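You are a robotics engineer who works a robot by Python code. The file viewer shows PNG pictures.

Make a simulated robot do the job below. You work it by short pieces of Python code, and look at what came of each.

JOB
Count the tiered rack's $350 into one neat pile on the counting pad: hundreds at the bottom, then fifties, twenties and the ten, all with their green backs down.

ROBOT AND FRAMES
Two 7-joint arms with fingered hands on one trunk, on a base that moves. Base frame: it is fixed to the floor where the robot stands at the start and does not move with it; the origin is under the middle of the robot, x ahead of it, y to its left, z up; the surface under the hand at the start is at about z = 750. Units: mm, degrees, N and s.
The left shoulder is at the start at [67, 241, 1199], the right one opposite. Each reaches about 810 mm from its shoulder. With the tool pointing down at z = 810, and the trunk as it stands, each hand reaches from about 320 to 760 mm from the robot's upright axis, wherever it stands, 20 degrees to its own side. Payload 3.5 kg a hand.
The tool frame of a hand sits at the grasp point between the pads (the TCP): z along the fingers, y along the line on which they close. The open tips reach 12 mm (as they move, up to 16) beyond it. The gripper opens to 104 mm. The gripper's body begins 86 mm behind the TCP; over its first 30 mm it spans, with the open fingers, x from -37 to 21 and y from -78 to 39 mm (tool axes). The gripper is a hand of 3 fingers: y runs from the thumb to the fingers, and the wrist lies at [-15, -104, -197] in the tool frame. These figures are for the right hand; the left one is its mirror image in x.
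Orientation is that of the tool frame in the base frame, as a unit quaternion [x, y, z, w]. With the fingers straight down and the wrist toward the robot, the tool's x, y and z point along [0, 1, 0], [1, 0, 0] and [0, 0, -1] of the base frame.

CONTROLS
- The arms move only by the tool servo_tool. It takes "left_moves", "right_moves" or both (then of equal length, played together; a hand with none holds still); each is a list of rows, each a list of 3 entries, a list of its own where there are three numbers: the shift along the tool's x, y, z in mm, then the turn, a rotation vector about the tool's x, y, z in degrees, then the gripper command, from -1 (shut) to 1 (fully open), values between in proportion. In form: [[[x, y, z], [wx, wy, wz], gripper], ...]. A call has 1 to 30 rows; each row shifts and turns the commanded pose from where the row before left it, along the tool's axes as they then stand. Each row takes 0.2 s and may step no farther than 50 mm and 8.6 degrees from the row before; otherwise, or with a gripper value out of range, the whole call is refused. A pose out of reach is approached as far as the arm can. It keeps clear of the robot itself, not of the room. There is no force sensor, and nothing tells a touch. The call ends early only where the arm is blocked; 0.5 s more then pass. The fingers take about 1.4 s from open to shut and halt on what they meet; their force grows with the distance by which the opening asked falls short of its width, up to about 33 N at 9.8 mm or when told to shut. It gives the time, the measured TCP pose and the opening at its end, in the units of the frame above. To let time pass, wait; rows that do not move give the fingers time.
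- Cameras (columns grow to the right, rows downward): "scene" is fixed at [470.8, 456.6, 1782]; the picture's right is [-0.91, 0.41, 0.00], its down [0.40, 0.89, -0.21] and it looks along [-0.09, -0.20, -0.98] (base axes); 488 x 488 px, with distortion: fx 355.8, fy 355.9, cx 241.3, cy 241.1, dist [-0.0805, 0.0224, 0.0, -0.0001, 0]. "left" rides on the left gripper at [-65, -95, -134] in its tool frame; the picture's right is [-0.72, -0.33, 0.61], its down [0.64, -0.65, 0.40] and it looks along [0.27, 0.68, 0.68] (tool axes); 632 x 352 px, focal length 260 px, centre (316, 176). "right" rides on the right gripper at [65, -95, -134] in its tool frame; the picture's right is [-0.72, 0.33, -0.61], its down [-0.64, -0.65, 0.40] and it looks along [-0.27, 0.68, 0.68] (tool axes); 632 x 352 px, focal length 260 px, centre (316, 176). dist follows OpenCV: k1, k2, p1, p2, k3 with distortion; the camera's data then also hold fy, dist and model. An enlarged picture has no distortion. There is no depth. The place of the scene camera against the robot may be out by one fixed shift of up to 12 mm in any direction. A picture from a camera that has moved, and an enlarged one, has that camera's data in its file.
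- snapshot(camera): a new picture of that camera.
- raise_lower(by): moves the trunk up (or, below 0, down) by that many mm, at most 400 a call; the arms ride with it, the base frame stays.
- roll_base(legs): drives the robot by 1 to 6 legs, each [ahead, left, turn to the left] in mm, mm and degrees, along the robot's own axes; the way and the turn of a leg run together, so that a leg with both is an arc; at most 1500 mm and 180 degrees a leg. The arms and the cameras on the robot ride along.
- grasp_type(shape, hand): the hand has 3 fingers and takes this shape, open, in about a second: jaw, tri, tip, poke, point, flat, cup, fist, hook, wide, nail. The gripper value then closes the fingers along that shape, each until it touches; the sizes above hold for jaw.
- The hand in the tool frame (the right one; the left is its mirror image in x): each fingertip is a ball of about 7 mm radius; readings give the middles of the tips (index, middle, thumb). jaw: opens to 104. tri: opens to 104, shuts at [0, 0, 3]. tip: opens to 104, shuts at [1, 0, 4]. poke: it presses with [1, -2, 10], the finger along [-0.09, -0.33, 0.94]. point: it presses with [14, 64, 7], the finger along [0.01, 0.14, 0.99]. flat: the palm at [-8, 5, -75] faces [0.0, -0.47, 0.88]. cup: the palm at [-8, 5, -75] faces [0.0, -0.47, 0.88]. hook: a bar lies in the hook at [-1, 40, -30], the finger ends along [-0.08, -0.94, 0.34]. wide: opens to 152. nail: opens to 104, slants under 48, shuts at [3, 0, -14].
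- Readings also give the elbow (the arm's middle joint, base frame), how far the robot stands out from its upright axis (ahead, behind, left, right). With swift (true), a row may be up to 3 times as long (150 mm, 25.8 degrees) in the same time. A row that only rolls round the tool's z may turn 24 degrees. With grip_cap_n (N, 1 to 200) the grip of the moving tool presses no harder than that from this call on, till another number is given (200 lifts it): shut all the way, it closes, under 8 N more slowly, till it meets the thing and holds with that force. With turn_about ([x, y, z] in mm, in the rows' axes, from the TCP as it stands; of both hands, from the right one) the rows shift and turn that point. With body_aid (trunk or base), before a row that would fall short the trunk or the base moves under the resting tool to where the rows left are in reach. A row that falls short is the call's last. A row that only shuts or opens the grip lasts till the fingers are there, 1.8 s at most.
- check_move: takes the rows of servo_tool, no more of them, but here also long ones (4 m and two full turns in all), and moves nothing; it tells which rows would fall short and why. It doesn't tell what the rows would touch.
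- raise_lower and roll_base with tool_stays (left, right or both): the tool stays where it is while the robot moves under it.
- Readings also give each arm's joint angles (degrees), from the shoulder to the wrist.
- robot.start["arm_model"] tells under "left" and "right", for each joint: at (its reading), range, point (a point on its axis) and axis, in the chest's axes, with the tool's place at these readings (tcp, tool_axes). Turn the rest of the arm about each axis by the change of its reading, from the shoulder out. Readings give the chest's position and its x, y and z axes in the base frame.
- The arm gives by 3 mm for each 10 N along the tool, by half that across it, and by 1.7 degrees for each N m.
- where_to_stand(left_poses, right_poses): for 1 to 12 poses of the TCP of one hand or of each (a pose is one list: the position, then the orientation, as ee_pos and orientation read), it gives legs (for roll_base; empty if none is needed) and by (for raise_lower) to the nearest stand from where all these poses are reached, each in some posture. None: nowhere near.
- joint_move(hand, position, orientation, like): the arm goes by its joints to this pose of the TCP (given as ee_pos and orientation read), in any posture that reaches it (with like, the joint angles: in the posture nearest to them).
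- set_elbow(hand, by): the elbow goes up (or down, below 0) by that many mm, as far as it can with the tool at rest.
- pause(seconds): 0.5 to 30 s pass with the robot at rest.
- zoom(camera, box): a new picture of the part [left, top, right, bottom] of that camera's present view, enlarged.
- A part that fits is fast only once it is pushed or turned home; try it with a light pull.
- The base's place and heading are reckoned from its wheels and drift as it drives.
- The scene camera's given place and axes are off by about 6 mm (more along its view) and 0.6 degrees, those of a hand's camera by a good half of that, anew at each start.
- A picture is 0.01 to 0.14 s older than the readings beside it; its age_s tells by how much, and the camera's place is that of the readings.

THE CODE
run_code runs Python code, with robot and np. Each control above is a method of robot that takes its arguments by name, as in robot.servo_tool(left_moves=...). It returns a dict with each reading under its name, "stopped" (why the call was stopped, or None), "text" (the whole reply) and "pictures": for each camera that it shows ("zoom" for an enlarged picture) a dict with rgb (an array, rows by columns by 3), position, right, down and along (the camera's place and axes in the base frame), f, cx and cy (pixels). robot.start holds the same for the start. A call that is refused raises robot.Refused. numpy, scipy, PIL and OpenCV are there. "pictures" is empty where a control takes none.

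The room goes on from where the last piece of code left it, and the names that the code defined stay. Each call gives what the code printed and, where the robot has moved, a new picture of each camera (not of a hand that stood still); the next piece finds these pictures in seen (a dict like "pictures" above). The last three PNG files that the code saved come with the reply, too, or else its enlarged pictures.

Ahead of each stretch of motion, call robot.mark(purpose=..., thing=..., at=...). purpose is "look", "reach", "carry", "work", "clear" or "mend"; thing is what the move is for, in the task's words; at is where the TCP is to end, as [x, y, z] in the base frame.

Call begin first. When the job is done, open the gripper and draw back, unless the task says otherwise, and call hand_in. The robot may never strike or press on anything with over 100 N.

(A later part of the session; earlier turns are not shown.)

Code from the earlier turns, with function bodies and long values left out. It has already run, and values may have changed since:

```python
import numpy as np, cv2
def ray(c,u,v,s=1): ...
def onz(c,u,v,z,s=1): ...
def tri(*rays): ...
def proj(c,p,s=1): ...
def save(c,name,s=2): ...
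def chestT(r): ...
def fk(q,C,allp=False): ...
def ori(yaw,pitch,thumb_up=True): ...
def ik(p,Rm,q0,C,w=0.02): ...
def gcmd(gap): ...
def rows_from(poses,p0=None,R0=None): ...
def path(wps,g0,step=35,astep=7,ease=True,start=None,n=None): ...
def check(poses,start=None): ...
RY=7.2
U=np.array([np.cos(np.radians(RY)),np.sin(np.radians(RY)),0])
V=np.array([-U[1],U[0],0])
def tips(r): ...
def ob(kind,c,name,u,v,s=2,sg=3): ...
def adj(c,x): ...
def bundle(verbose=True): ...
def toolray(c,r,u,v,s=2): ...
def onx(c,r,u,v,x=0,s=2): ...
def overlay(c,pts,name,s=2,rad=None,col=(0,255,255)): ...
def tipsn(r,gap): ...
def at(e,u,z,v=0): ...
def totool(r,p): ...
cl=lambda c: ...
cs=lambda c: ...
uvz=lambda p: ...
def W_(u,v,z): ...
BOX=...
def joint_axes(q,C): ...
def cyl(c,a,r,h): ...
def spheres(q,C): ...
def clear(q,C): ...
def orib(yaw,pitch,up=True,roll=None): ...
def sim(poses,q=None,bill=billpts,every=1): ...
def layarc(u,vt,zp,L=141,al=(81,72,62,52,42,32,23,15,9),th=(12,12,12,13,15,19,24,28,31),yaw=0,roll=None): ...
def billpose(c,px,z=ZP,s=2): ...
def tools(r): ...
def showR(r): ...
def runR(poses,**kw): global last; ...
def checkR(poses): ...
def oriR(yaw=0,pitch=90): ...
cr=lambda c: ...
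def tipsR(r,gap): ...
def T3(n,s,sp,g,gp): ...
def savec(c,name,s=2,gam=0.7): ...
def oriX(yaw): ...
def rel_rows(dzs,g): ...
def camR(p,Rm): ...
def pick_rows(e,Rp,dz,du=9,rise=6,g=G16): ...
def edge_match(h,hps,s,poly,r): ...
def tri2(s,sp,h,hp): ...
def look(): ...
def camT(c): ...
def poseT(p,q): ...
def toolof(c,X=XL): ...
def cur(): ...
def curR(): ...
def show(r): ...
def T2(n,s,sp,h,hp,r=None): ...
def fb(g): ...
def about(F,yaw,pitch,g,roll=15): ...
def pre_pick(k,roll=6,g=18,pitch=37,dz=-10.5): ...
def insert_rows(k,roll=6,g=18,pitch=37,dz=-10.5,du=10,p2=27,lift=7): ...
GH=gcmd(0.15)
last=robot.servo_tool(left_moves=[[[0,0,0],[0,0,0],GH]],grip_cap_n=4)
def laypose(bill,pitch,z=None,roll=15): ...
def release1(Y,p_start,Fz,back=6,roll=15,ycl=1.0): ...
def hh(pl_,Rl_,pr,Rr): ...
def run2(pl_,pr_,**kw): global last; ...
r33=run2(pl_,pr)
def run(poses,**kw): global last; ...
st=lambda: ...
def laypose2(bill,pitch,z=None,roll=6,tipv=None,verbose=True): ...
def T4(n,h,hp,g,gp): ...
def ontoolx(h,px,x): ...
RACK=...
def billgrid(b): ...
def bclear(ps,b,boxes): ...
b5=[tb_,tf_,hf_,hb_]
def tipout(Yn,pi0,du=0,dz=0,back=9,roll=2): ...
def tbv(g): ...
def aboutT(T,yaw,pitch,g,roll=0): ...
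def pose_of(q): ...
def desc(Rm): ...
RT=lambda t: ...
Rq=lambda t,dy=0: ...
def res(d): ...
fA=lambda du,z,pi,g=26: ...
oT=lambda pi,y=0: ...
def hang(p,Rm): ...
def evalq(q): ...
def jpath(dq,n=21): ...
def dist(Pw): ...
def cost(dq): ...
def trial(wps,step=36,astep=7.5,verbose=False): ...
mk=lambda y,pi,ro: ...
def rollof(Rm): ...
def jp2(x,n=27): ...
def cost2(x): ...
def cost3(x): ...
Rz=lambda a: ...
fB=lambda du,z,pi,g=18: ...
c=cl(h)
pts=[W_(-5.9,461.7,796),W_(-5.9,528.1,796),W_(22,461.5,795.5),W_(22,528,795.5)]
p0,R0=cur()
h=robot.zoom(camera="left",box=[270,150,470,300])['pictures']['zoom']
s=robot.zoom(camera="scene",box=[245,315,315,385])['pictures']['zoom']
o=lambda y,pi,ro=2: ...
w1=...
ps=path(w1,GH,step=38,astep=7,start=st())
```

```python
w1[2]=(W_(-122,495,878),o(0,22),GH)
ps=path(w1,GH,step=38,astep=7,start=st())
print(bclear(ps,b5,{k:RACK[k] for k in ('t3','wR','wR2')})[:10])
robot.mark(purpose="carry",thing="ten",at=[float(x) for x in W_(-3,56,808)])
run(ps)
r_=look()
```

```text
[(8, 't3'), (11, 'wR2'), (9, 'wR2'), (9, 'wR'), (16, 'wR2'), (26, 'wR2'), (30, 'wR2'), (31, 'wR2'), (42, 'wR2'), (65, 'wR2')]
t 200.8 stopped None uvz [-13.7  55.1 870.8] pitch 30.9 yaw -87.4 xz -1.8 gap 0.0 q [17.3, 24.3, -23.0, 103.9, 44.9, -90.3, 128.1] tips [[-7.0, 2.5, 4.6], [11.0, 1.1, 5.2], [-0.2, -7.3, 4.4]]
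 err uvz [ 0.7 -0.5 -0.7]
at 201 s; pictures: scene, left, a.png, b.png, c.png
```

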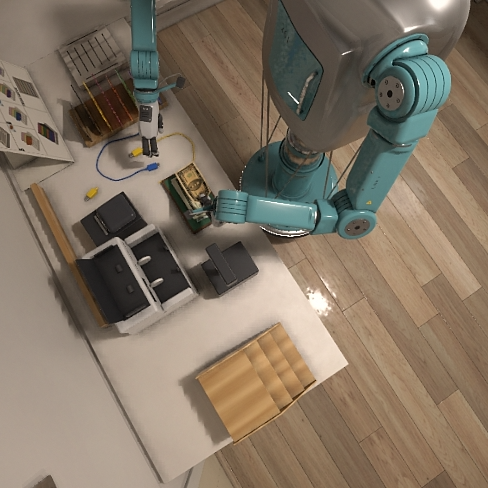

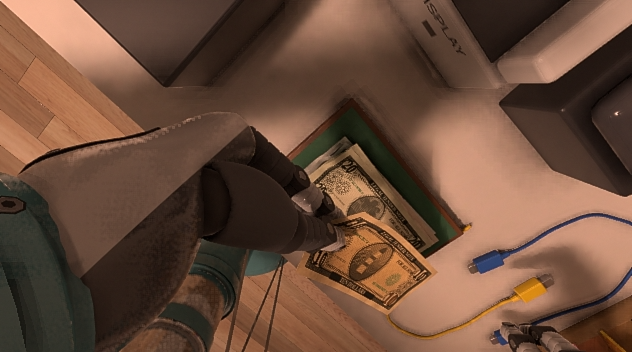

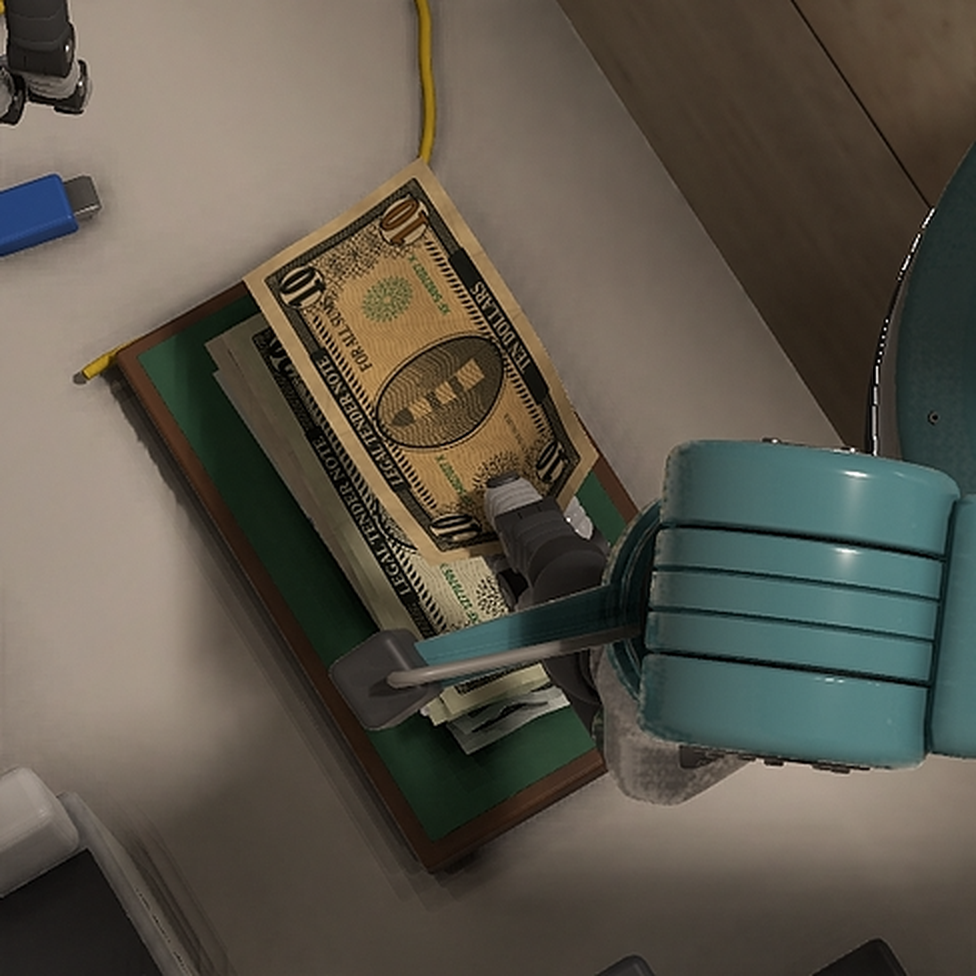

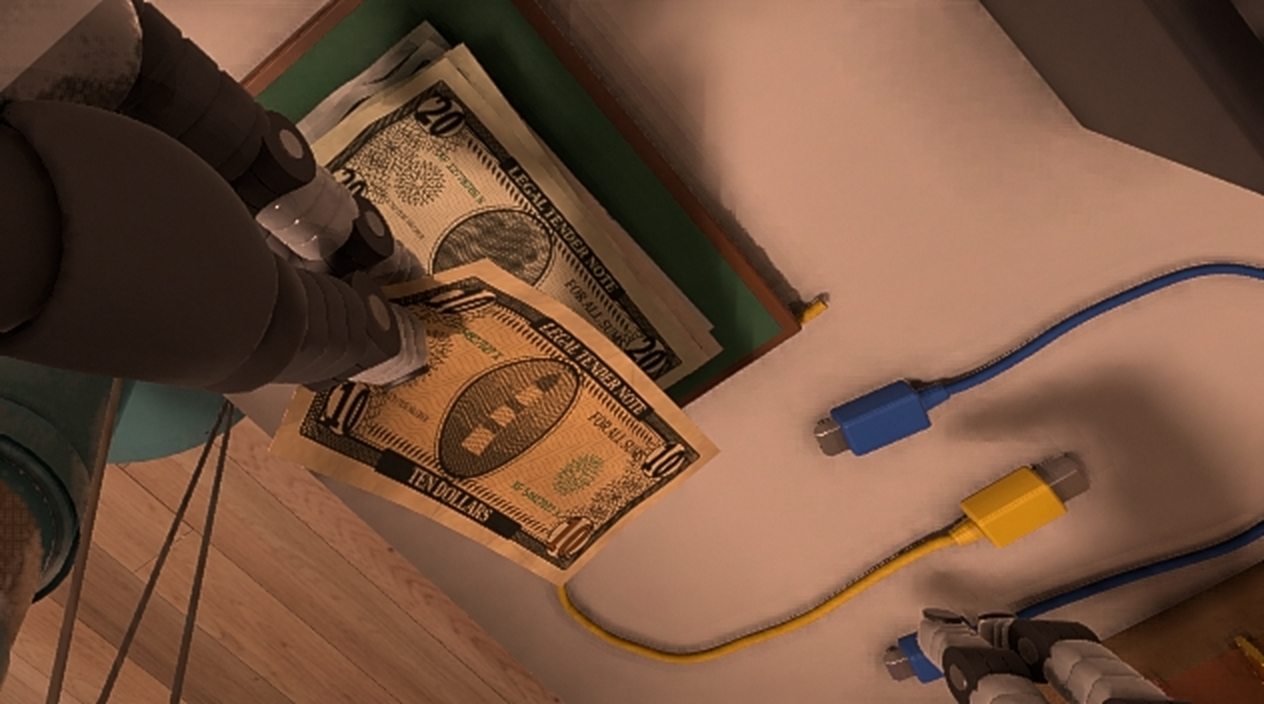

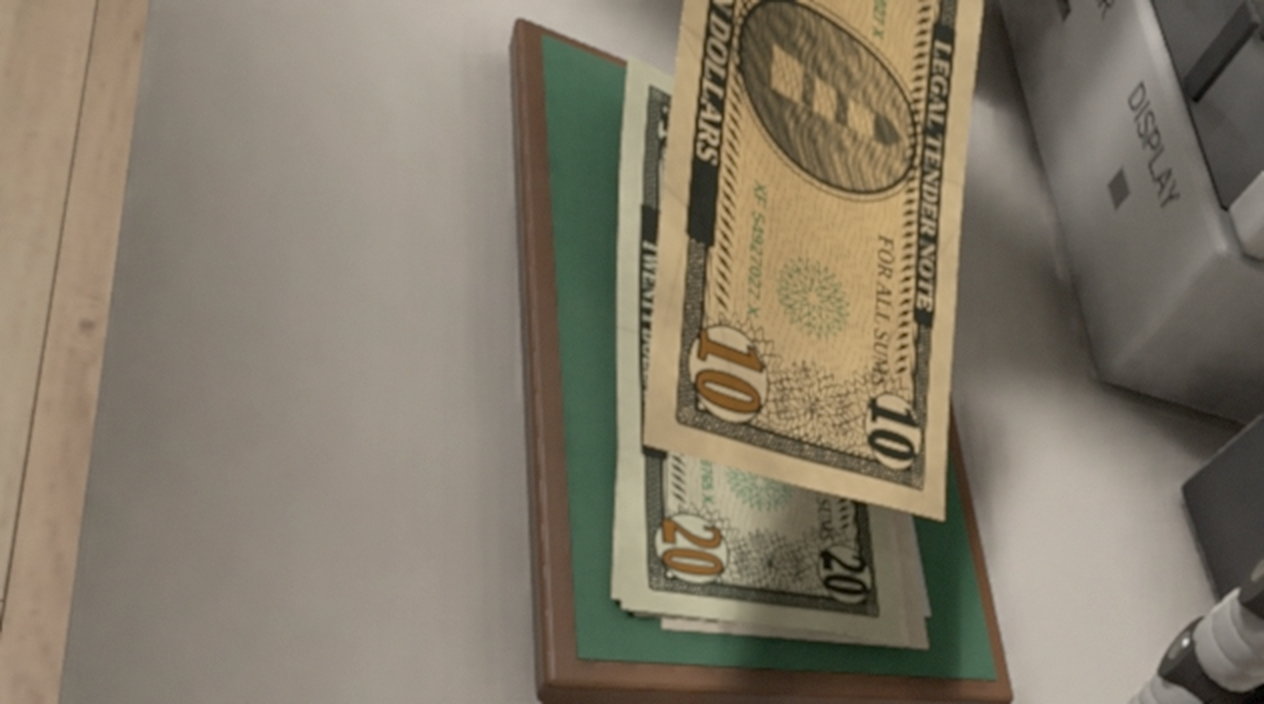

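```python
s,h,g=r_
tb_=T2('tip back',s,(243,277),h,(719,450));tf_=T2('tip front',s,(422,157),h,(558,586))
T3('tip back',s,(243,277),g,(945,520));T3('tip front',s,(422,157),g,(643,444))
hf_=T2('held front',s,(599,457),h,(271,451));hb_=T2('held back',s,(431,563),h,(484,258))
b8=[tb_,tf_,hf_,hb_]
print(np.linalg.norm(tb_-tf_),np.linalg.norm(tb_-hb_),np.linalg.norm(tf_-hf_))
TIP=(0.5,-87.5);PYAW=0.6;ZT=771
for ro in (2,0,-2): 
    p,Rm,Yl=laypose2(b8,32,None,ro);sim([(p,Rm,GH)],bill=b8);print([uvz(p+Rm.apply(x)) for x in b8])
```

```text
tip back [ 12.7 -84.3 810.2] [0.7, 0.7] tool [-20.1 -19.1 152.3]
tip front [-52.4 -83.5 822.6] [1.0, 1.0] tool [ 44.4 -30.1 142.6]
tip back [ 13.6 -83.  813.3] [0.1, 0.1]
tip front [-52.  -84.1 822.3] [0.3, 0.3]
held front [-39.2  54.4 894.8] [0.5, 0.5] tool [ 25.2 -21.1 -12.1]
held back [ 14.2  52.2 881.5] [1.2, 1.2] tool [-27.7 -10.1  -1.3]
66.22721283724684 154.05548063954816 156.1653016456264
y1,y2 -3.1 -5.8 corr 5.1 tcp [  1.3  50.9 828.6] held c [  2.2  48.4 845.4] tip z 771.0
0 [  1.3  50.9 828.6] [ 18.  21. -25.  94.  41. -84. 126.] 0.0 (np.float64(35.1), 'wrist', 'panel') bill 15 [  0.5 -87.5 771. ]
[array([ 33. , -86.4, 764.7]), array([-32. , -88.6, 777.3]), array([-24.5,  48.2, 852.2]), array([ 28.9,  48.7, 838.7])]
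y1,y2 -2.1 -5.7 corr 4.5 tcp [  1.8  51.1 828.3] held c [  3.3  48.6 845. ] tip z 771.0
0 [  1.8  51.1 828.3] [ 19.  21. -25.  93.  42. -85. 127.] 0.0 (np.float64(32.3), 'wrist', 'panel') bill 14 [  0.5 -87.5 771. ]
[array([ 32.8, -86.2, 763.7]), array([-31.8, -88.8, 778.3]), array([-23.2,  48.2, 852.6]), array([ 29.8,  49.1, 837.5])]
y1,y2 -1.1 -5.5 corr 3.9 tcp [  2.4  51.2 827.9] held c [  4.4  48.8 844.6] tip z 771.0
0 [  2.4  51.2 827.9] [ 20.  21. -25.  92.  43. -86. 127.] 0.0 (np.float64(29.9), 'wrist', 'panel') bill 13 [  0.5 -87.5 771. ]
[array([ 32.5, -85.9, 762.8]), array([-31.5, -89.1, 779.2]), array([-21.9,  48.2, 853. ]), array([ 30.6,  49.4, 836.3])]
at 201 s; pictures: none, as the robot has not moved
```

```python
TIP=(-2.5,-87);PYAW=0.6;ZT=772;RL=2
p,Rm,Yl=laypose2(b8,32,None,RL)
u_=uvz(p)[0]
wps=[(p+np.array([0,0,10])+V*1,Rm,GH),(p,Rm,GH),(W_(u_,54.5,818),orib(Yl,33.5,True,RL),GH),(W_(u_,56.5,808),orib(Yl,35,True,RL),GH)]
ps=path(wps[:2],GH,step=20,start=st())+path(wps[2:],GH,step=12,start=(p,Rm))
sim(ps,bill=b8)
run(ps)
r_=look()
```

```text
y1,y2 -3.1 -5.8 corr 5.1 tcp [ -1.7  51.4 829.6] held c [ -0.8  48.9 846.4] tip z 772.0
0 [ -9.5  55.1 865.1] [ 18.  24. -23. 102.  44. -89. 128.] 0.0 (np.float64(44.9), 'flange', 'panel') bill 53 [-15.  -84.1 809.5]
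1 [ -3.5  53.5 851.3] [ 18.  23. -24.  99.  43. -87. 127.] 0.0 (np.float64(40.8), 'flange', 'panel') bill 38 [ -6.4 -85.3 794.6]
2 [ -1.7  52.2 837.1] [ 18.  22. -25.  97.  41. -85. 127.] 0.0 (np.float64(39.2), 'flange', 'panel') bill 23 [ -2.5 -86.2 779.4]
3 [ -1.7  51.4 829.6] [ 18.  22. -25.  95.  41. -84. 127.] 0.0 (np.float64(37.0), 'wrist', 'panel') bill 16 [ -2.5 -87.  772. ]
4 [ -1.7  53.  824.3] [ 18.  22. -25.  94.  40. -84. 126.] 0.0 (np.float64(35.7), 'wrist', 'panel') bill 9 [ -2.6 -84.8 765. ]
5 [ -1.7  55.5 813.5] [ 18.  21. -26.  93.  39. -83. 126.] 0.0 (np.float64(34.5), 'wrist', 'panel') bill 0 [ -2.7 -80.7 750.6]
6 [ -1.7  56.5 808. ] [ 18.  21. -27.  92.  38. -83. 126.] 0.0 (np.float64(34.6), 'wrist', 'panel') bill 0 [ -2.8 -78.7 743.2]
t 202.6 stopped None uvz [ -1.7  57.3 806.8] pitch 34.9 yaw -85.4 xz -1.5 gap 0.0 q [17.9, 20.9, -26.2, 91.7, 38.4, -83.1, 125.5] tips [[-7.0, 2.5, 4.6], [11.0, 1.1, 5.2], [-0.2, -7.3, 4.4]]
 err uvz [ 0.6  0.8 -0.2]
at 203 s; pictures: scene, left, a.png, b.png, c.png
```

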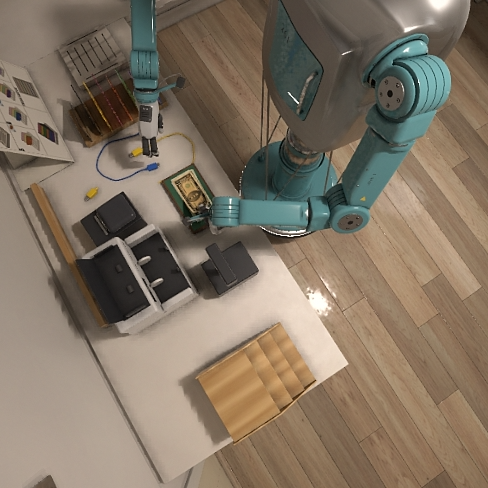

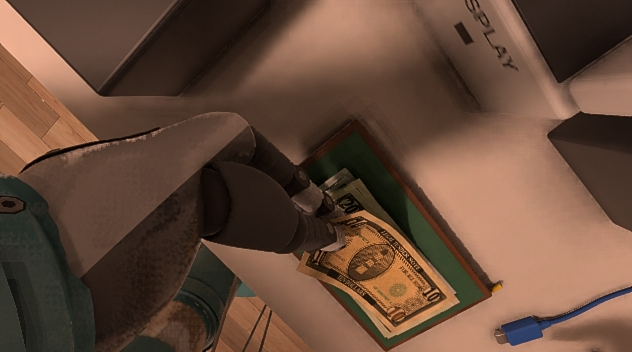

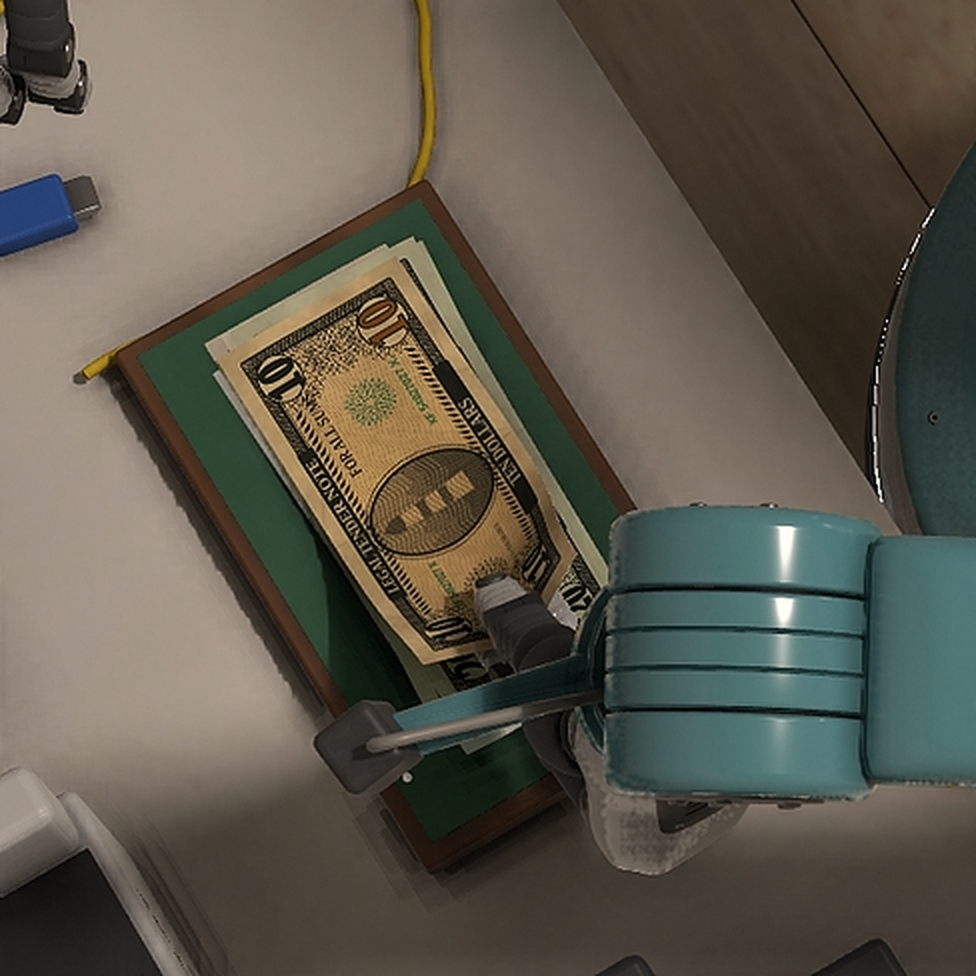

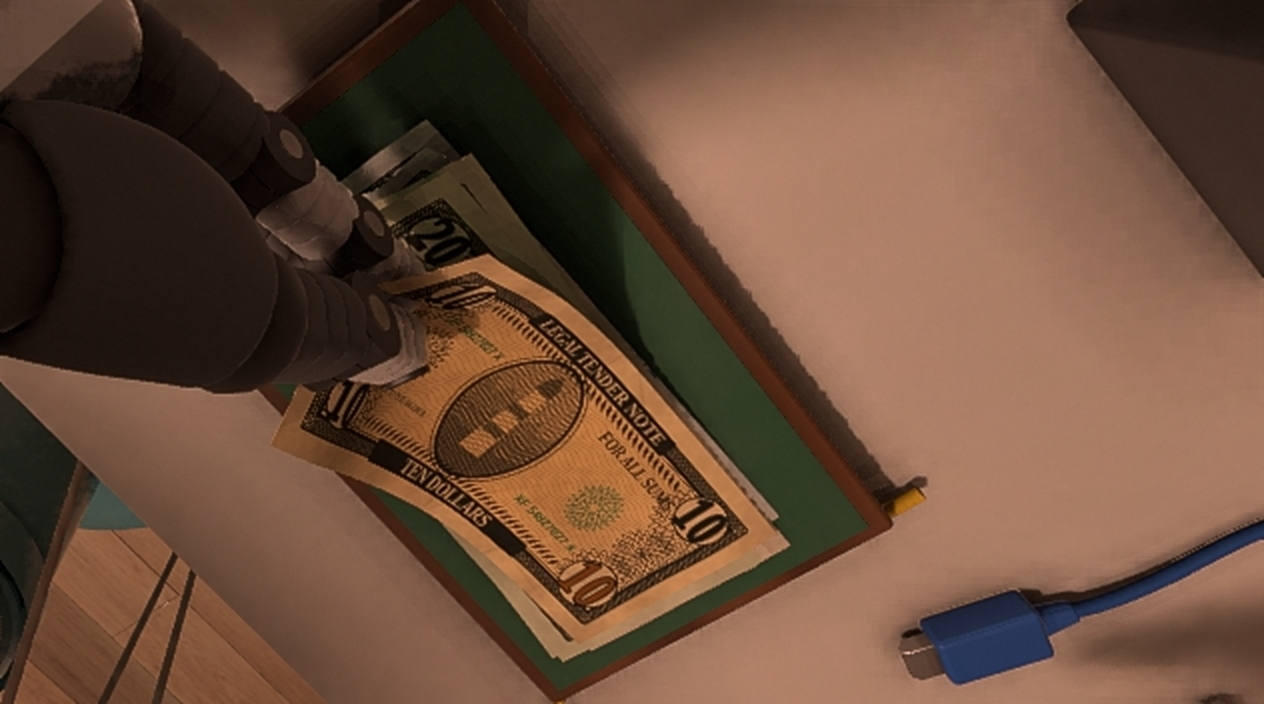

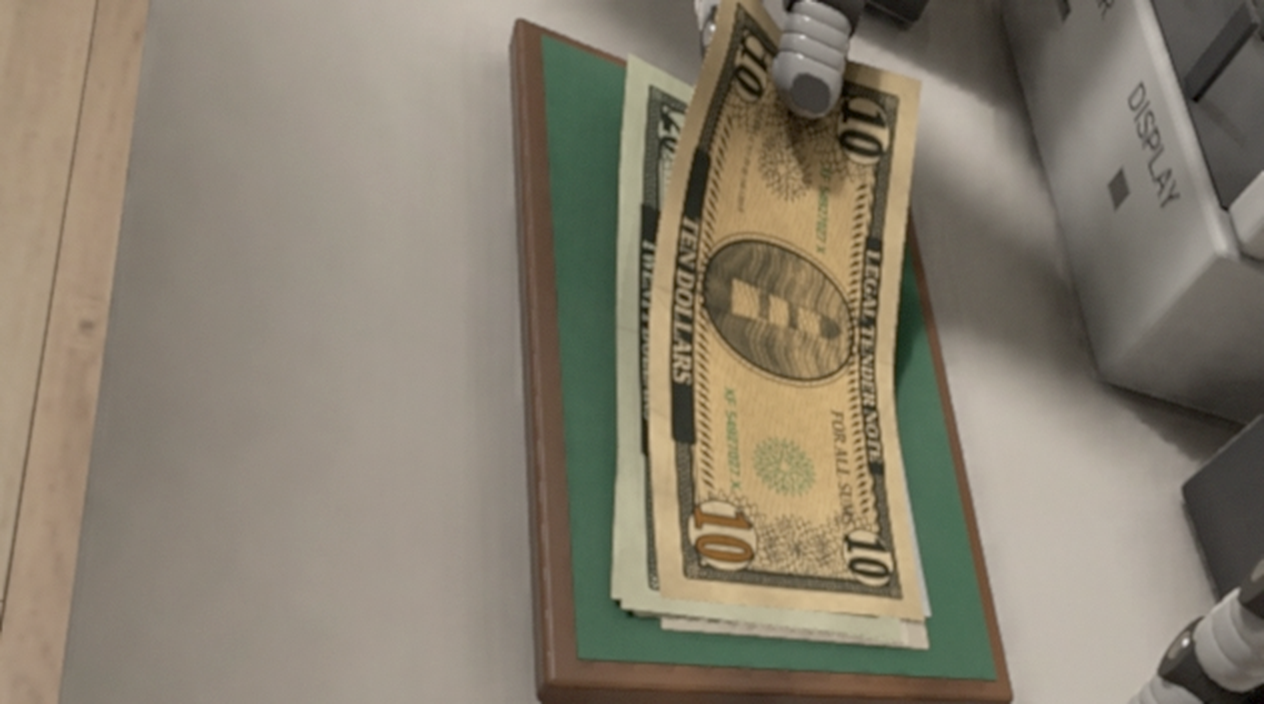

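```python
robot.mark(purpose="clear",thing="ten",at=[float(x) for x in W_(-70,150,900)])
p0,R0=st()
run([(p0,R0,gcmd(6))])
r_=look()
```

```text
t 203.7 stopped None uvz [ -1.6  57.3 807. ] pitch 34.9 yaw -85.3 xz -1.5 gap 8.8 q [17.9, 20.9, -26.2, 91.8, 38.4, -83.1, 125.6] tips [[-5.9, 11.9, 3.6], [10.8, 9.4, 3.4], [1.0, -11.1, 1.8]]
 err uvz [0.6 0.6 0. ]
at 204 s; pictures: scene, left, a.png, b.png, c.png
```

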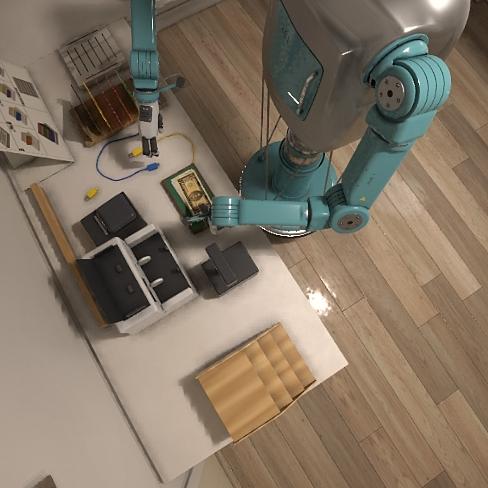

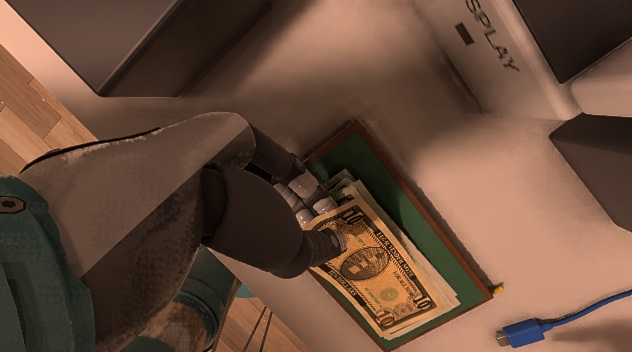

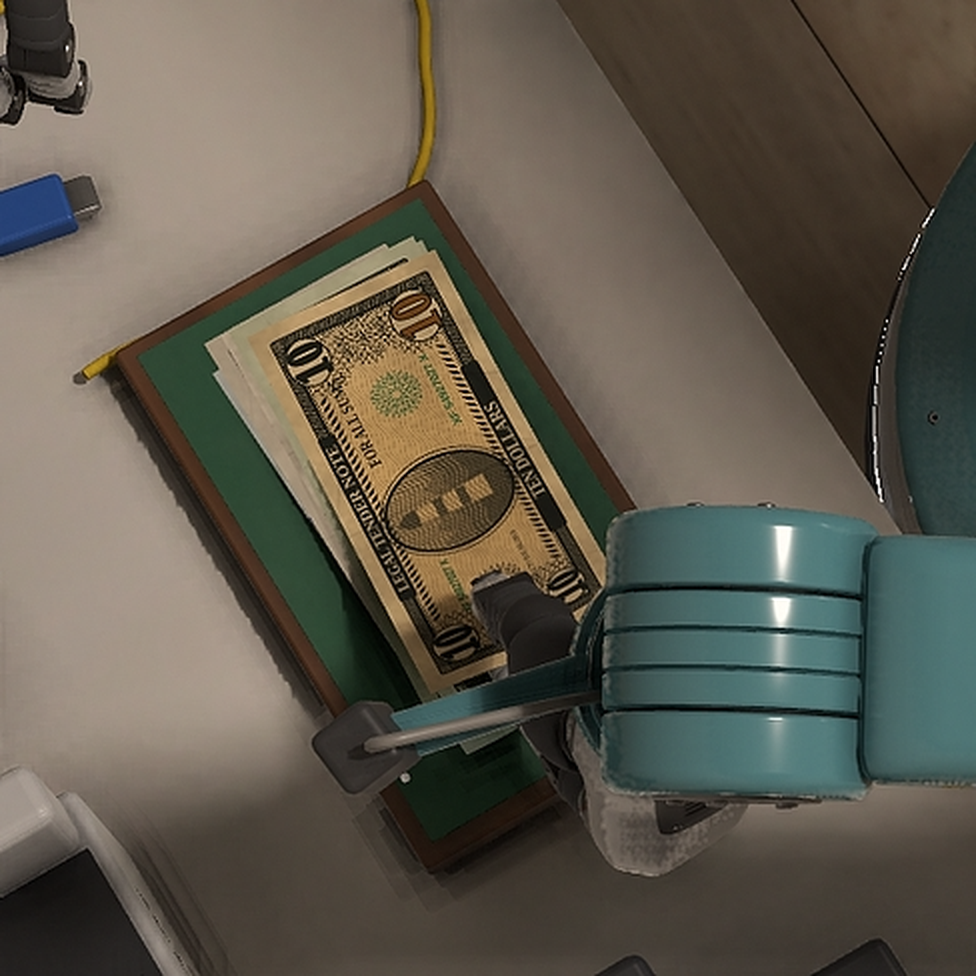

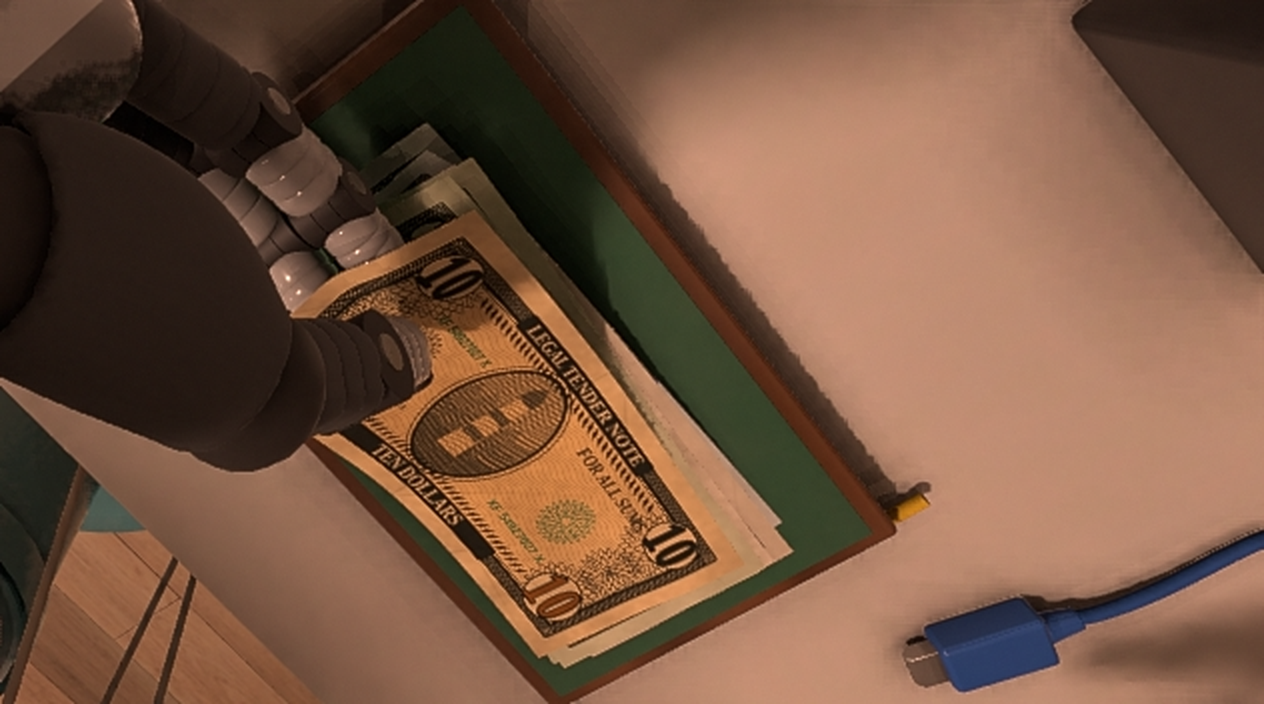

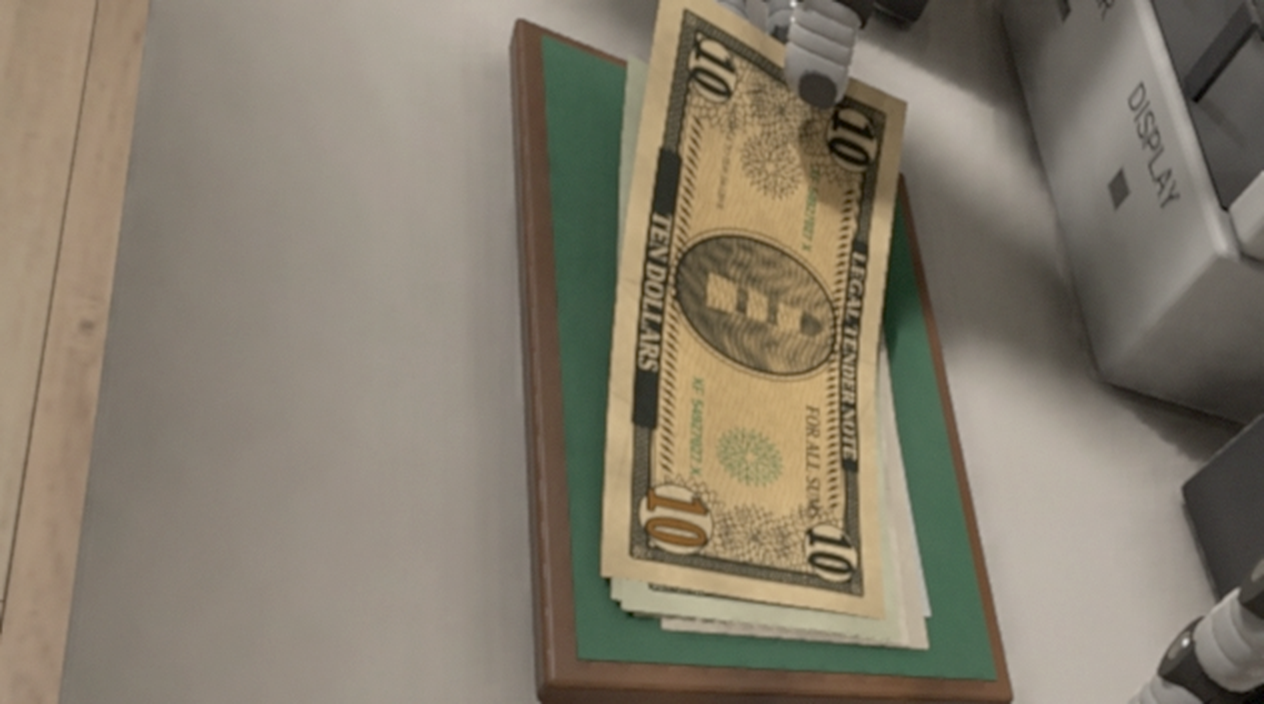

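```python
s,h,g=r_
T3('ten tip front',s,(433,251),g,(601,576));T3('ten tip back',s,(250,334),g,(885,617))
T3('T2 tip front',s,(413,237),g,(621,610));T3('T1 tip front',s,(421,239),g,(611,598))
g2=robot.zoom(camera="right",box=[165,40,235,170])['pictures']['zoom'];savec(g2,'c.png')
s2=robot.zoom(camera="scene",box=[180,163,225,208])['pictures']['zoom'];save(s2,'a.png')
print(last['right_ee_pos'],last['right_fingertips'],last['right_joint angles'])
```

```text
ten tip front [-46.  -80.5 767. ] [0.6, 0.6]
ten tip back [ 18.7 -85.6 769.9] [0.1, 0.1]
T2 tip front [-42.7 -88.3 766.7] [0.3, 0.3]
T1 tip front [-44.6 -86.  767.4] [0.5, 0.5]
[473.9, -99.8, 851.2] [[6.1, 36.5, 3.9], [-10.8, 37.1, 4.5], [0.5, -36.9, 2.8]] [78.4, 34.9, -112.5, 90.9, 61.6, -23.2, 17.9]
at 204 s; pictures: c.png, a.png
```

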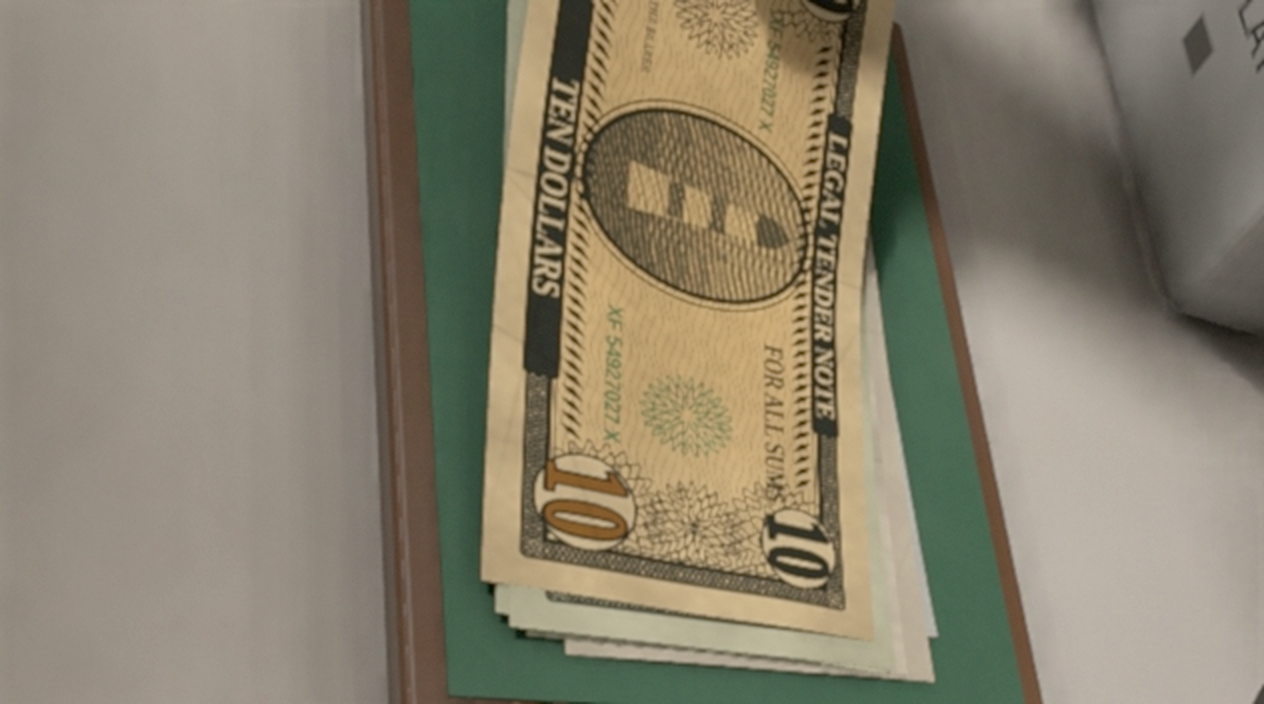

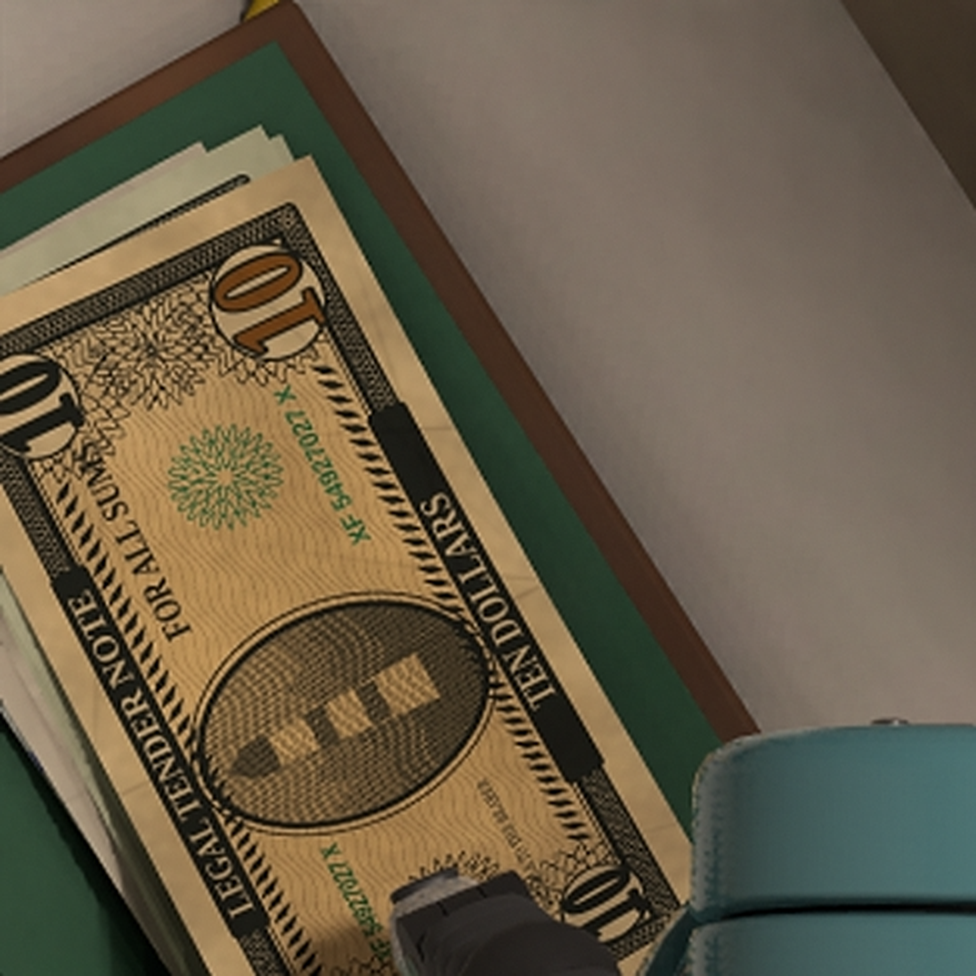

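```python
T3('banner end',s2,(399,402),g2,(526,371));T3('S',s2,(435,507),g2,(546,289));T3('T',s2,(543,692),g2,(567,90));T3('corner',s2,(310,155),g2,(481,579))
def em(gps,poly):
    poly=np.array(poly,float);dense=np.concatenate([np.linspace(poly[i],poly[i+1],60) for i in range(len(poly)-1)])
    for gp in gps:
        o,d=ray(cr(g2),*gp,2);d=d/np.linalg.norm(d)
        res=[tri((o,d),ray(cs(s2),*q,2))[0] for q in dense];errs=[np.linalg.norm(np.cross(p-o,d)) for p in res];i=int(np.argmin(errs));print(gp,dense[i].round(),uvz(res[i]),round(errs[i],2))
em([(485,450),(488,370),(493,290),(500,210),(511,130),(522,50)],[(310,155),(430,385),(530,578),(625,748),(690,840)])
pr0,Rr0=curR()
def rp(u,v,zb,pi=96):
    Rm=oriR(0,pi);return (W_(u,v,zb)-Rm.apply([-10.8,37.1,4.5]),Rm,gcmd(60))
print(uvz(rp(-44,-22,774.5)[0]),[uvz(rp(-44,-22,774.5)[0]+rp(-44,-22,774.5)[1].apply(t)) for t in last['right_fingertips']])
print(r33['right_ee_pos'],uvz(np.array(r33['right_ee_pos'])),r33['right_fingertips'],r33['right_joint angles'])
```

```text
banner end [-37.8 -39.9 770.1] [0.2, 0.2]
S [-33.9 -22.8 772. ] [0.2, 0.2]
T [-31.3  13.4 784. ] [0.1, 0.1]
corner [-46.3 -80.4 767.5] [0.3, 0.3]
(485, 450) [391. 311.] [-44.2 -54.4 765.7] 0.03
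(488, 370) [442. 408.] [-42.8 -37.8 765.7] 0.0
(493, 290) [491. 503.] [-41.4 -21.2 766.8] 0.01
(500, 210) [538. 592.] [-39.9  -5.1 769.4] 0.02
(511, 130) [575. 659.] [-38.7   8.5 775.5] 0.01
(522, 50) [614. 728.] [-37.4  22.3 781.5] 0.03
[-54.8 -58.4 782.9] [array([-60.9, -22.5, 775.2]), array([-44. , -22. , 774.5]), array([-55.3, -95.4, 783.9])]
[400.3, 14.1, 780.7] [-52.4 -55.5 780.7] [[5.7, 58.3, 2.8], [-10.4, 58.7, 4.6], [0.2, -59.4, 0.9]] [66.8, 13.4, -109.2, 68.8, 107.3, -31.6, -58.5]
at 204 s; pictures: none, as the robot has not moved
```

```python
G60=gcmd(60)
wps=[(W_(-45,-100,825),oriR(-10,94),G60),rp(-57,-17,790),rp(-53,-15,775.2)]
psR=path(wps,G60,step=30,astep=7.5,start=curR())
for x in psR: print(uvz(x[0]),[uvz(x[0]+x[1].apply(t)).round() for t in last['right_fingertips']])
checkR(psR)
```

```text
[   2.3 -171.1  850.4] [array([  20., -139.,  846.]), array([  34., -149.,  846.]), array([ -21., -200.,  848.])]
[  -9.9 -155.3  846.6] [array([   4., -121.,  842.]), array([  19., -129.,  841.]), array([ -30., -187.,  845.])]
[ -21.9 -137.9  840.6] [array([ -13., -102.,  835.]), array([   3., -109.,  835.]), array([ -37., -171.,  839.])]
[ -33.8 -119.   833. ] [array([-29., -83., 827.]), array([-13., -87., 827.]), array([ -45., -154.,  832.])]
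[-45.5 -99.1 824.6] [array([-45., -62., 818.]), array([-29., -65., 818.]), array([ -52., -135.,  824.])]
[-60.1 -72.3 813.9] [array([-63., -36., 807.]), array([-46., -37., 806.]), array([ -64., -109.,  814.])]
[-67.8 -53.2 797.7] [array([-74., -17., 790.]), array([-57., -17., 789.]), array([-68., -90., 799.])]
[-63.8 -51.4 783.6] [array([-70., -16., 776.]), array([-53., -15., 775.]), array([-64., -88., 785.])]
8 every row is in reach
right fingertips at the last pose, as now bent (base frame): [[377.0, 51.0, 775.0], [394.0, 53.0, 775.0], [393.0, -21.0, 784.0]]
at 204 s; pictures: scene
```

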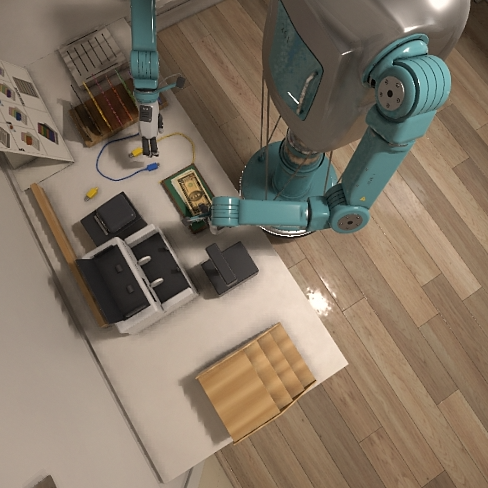

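```python
psR=psR[:-1]+[rp(-54.5,-15.5,780),psR[-1]]
robot.mark(purpose="mend",thing="ten and twenties on the pile",at=[float(x) for x in rp(-43.4,-15,775)[0]])
runR(psR)
pr,Rr=curR();print([uvz(pr+Rr.apply(t)) for t in last['right_fingertips']])
g=robot.zoom(camera="right",box=[150,130,400,320])['pictures']['zoom'];savec(g,'c.png')
h=robot.zoom(camera="left",box=[270,200,480,352])['pictures']['zoom'];save(h,'b.png')
s=robot.zoom(camera="scene",box=[160,150,240,230])['pictures']['zoom'];save(s,'a.png')
```

```text
t 206.1 stopped None R uvz [-65.7 -52.7 784.1] pitch 83.9 yheading 0.0 gap 59.5 q [71.7, 11.1, -116.2, 73.6, 99.9, -29.9, -44.1] elbow [317.4, -273.5, 1156.7] [[6.1, 36.5, 3.9], [-10.8, 37.1, 4.5], [0.5, -36.9, 2.8]]
[array([-71.6, -16.3, 775.2]), array([-54.7, -15.8, 774.5]), array([-65.8, -89.2, 783.8])]
at 206 s; pictures: scene, right, c.png, b.png, a.png
```

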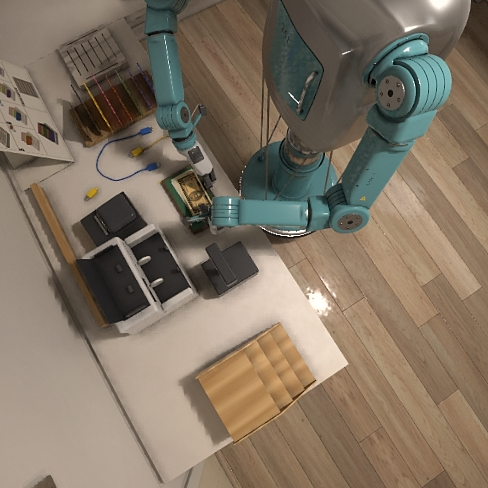

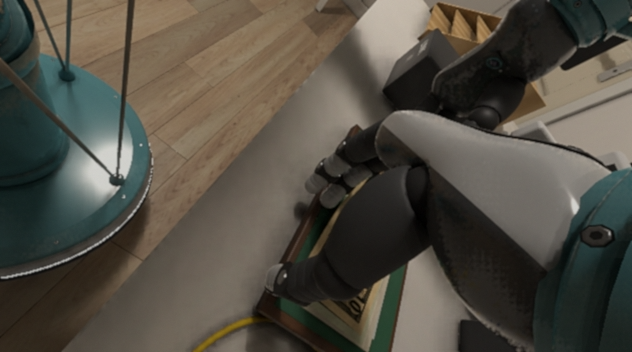

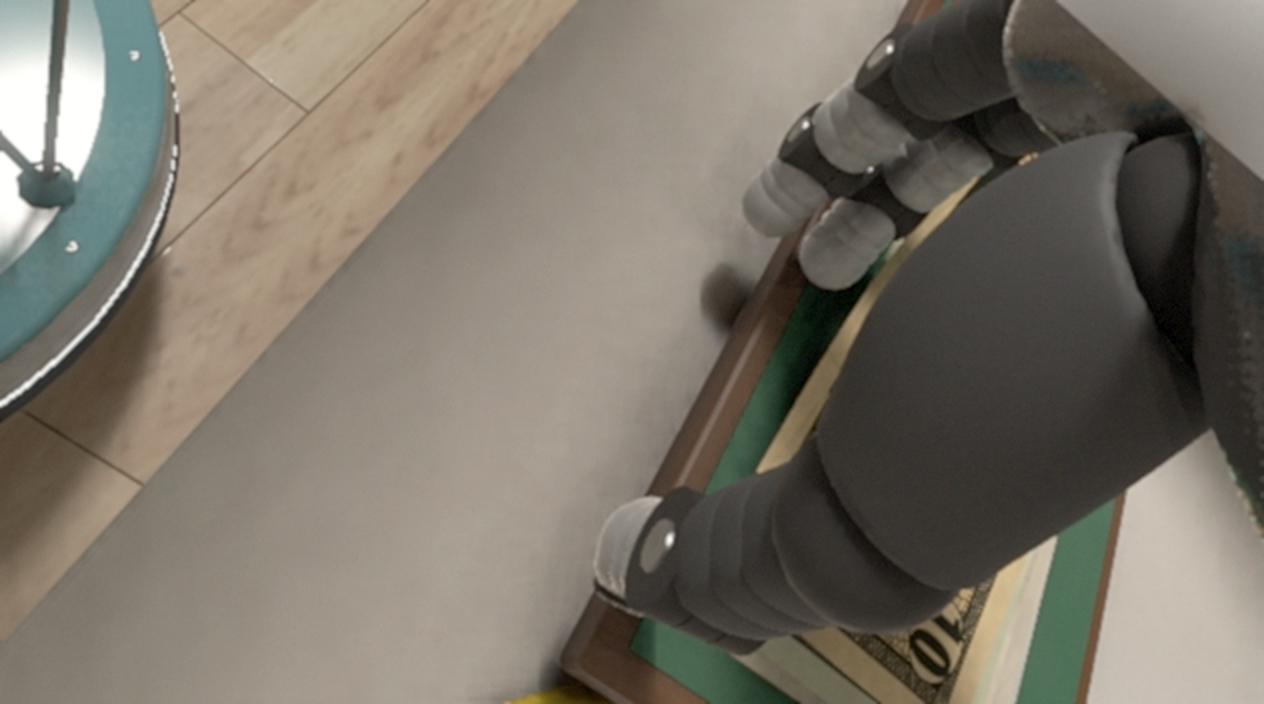

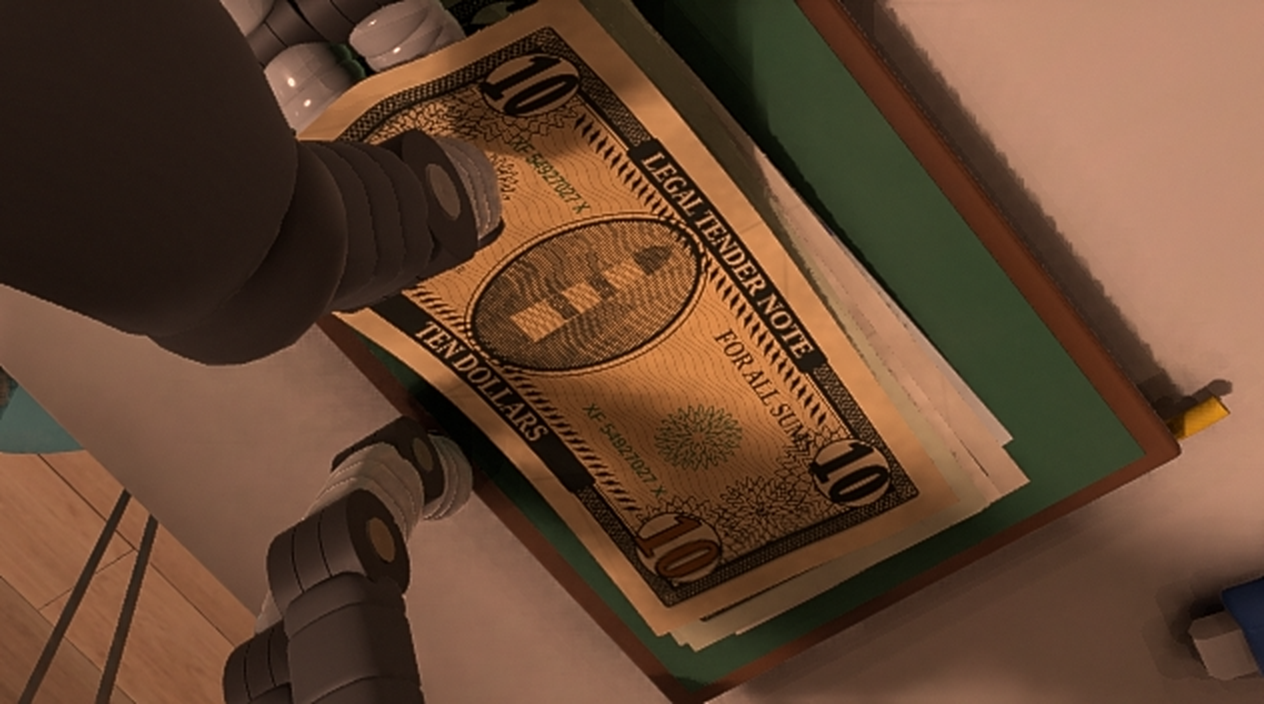

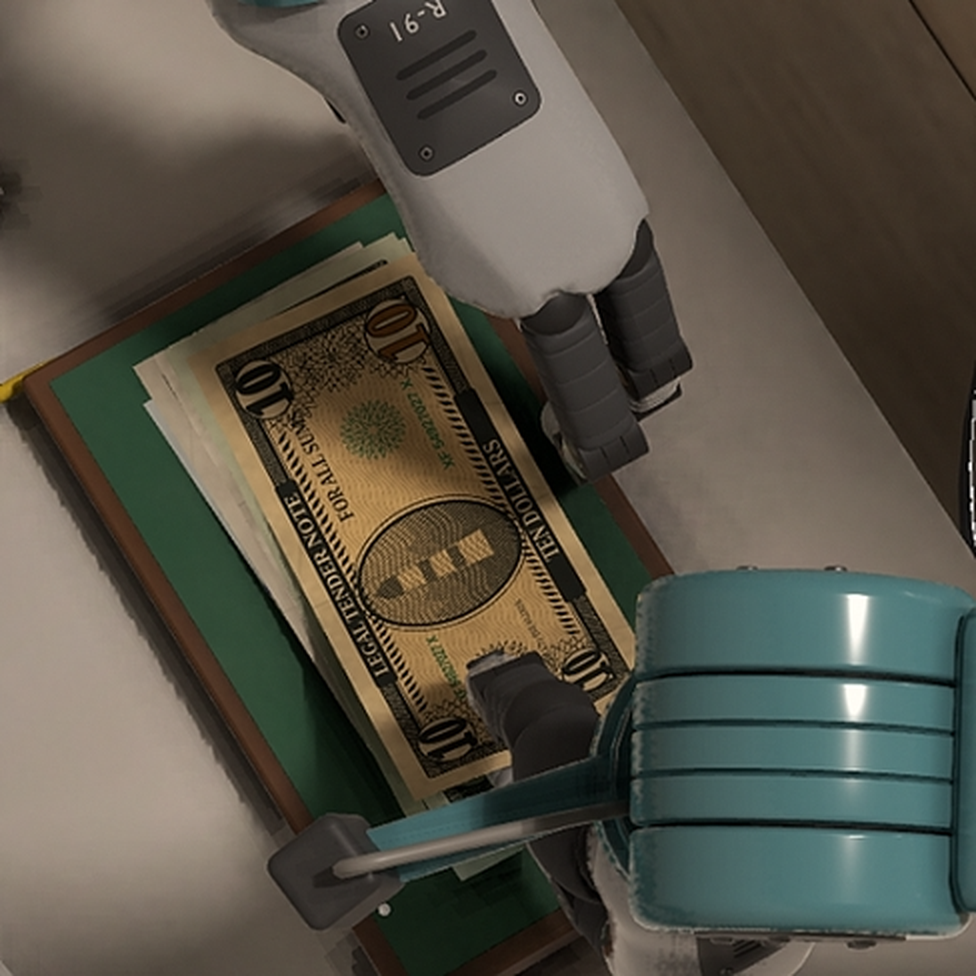

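```python
pb=pr+Rr.apply(last['right_fingertips'][1])
for cc,nm in ((cl(h),'left'),(cs(s),'scene')):
    print(nm,proj(cc,pb,2).round(),'r',round(7*cc['f']*2/np.linalg.norm(pb-cc['position'])))
g=gcmd(60);sh=lambda d:[[float(x) for x in Rr.inv().apply(U*d)],[0,0,0],g]
last=robot.servo_tool(right_moves=[sh(4),sh(3),sh(2),sh(1.5)]);showR(last)
pr,Rr=curR();print([uvz(pr+Rr.apply(t)) for t in last['right_fingertips']])
h=robot.zoom(camera="left",box=[270,200,480,352])['pictures']['zoom'];save(h,'b.png')
s=robot.zoom(camera="scene",box=[160,150,240,230])['pictures']['zoom'];save(s,'a.png')
```

```text
left [435. 467.] r 33
scene [577. 424.] r 27
t 207.4 stopped None R uvz [-54.3 -51.9 783.3] pitch 83.9 yheading 0.0 gap 59.5 q [70.7, 10.3, -114.0, 70.1, 102.0, -32.0, -47.8] elbow [319.6, -269.1, 1146.7] [[6.1, 36.5, 3.9], [-10.8, 37.1, 4.5], [0.5, -36.9, 2.8]]
[array([-61.4, -16.8, 775.7]), array([-44.5, -16.3, 775. ]), array([-55.7, -89.7, 784.4])]
at 207 s; pictures: scene, right, b.png, a.png
```

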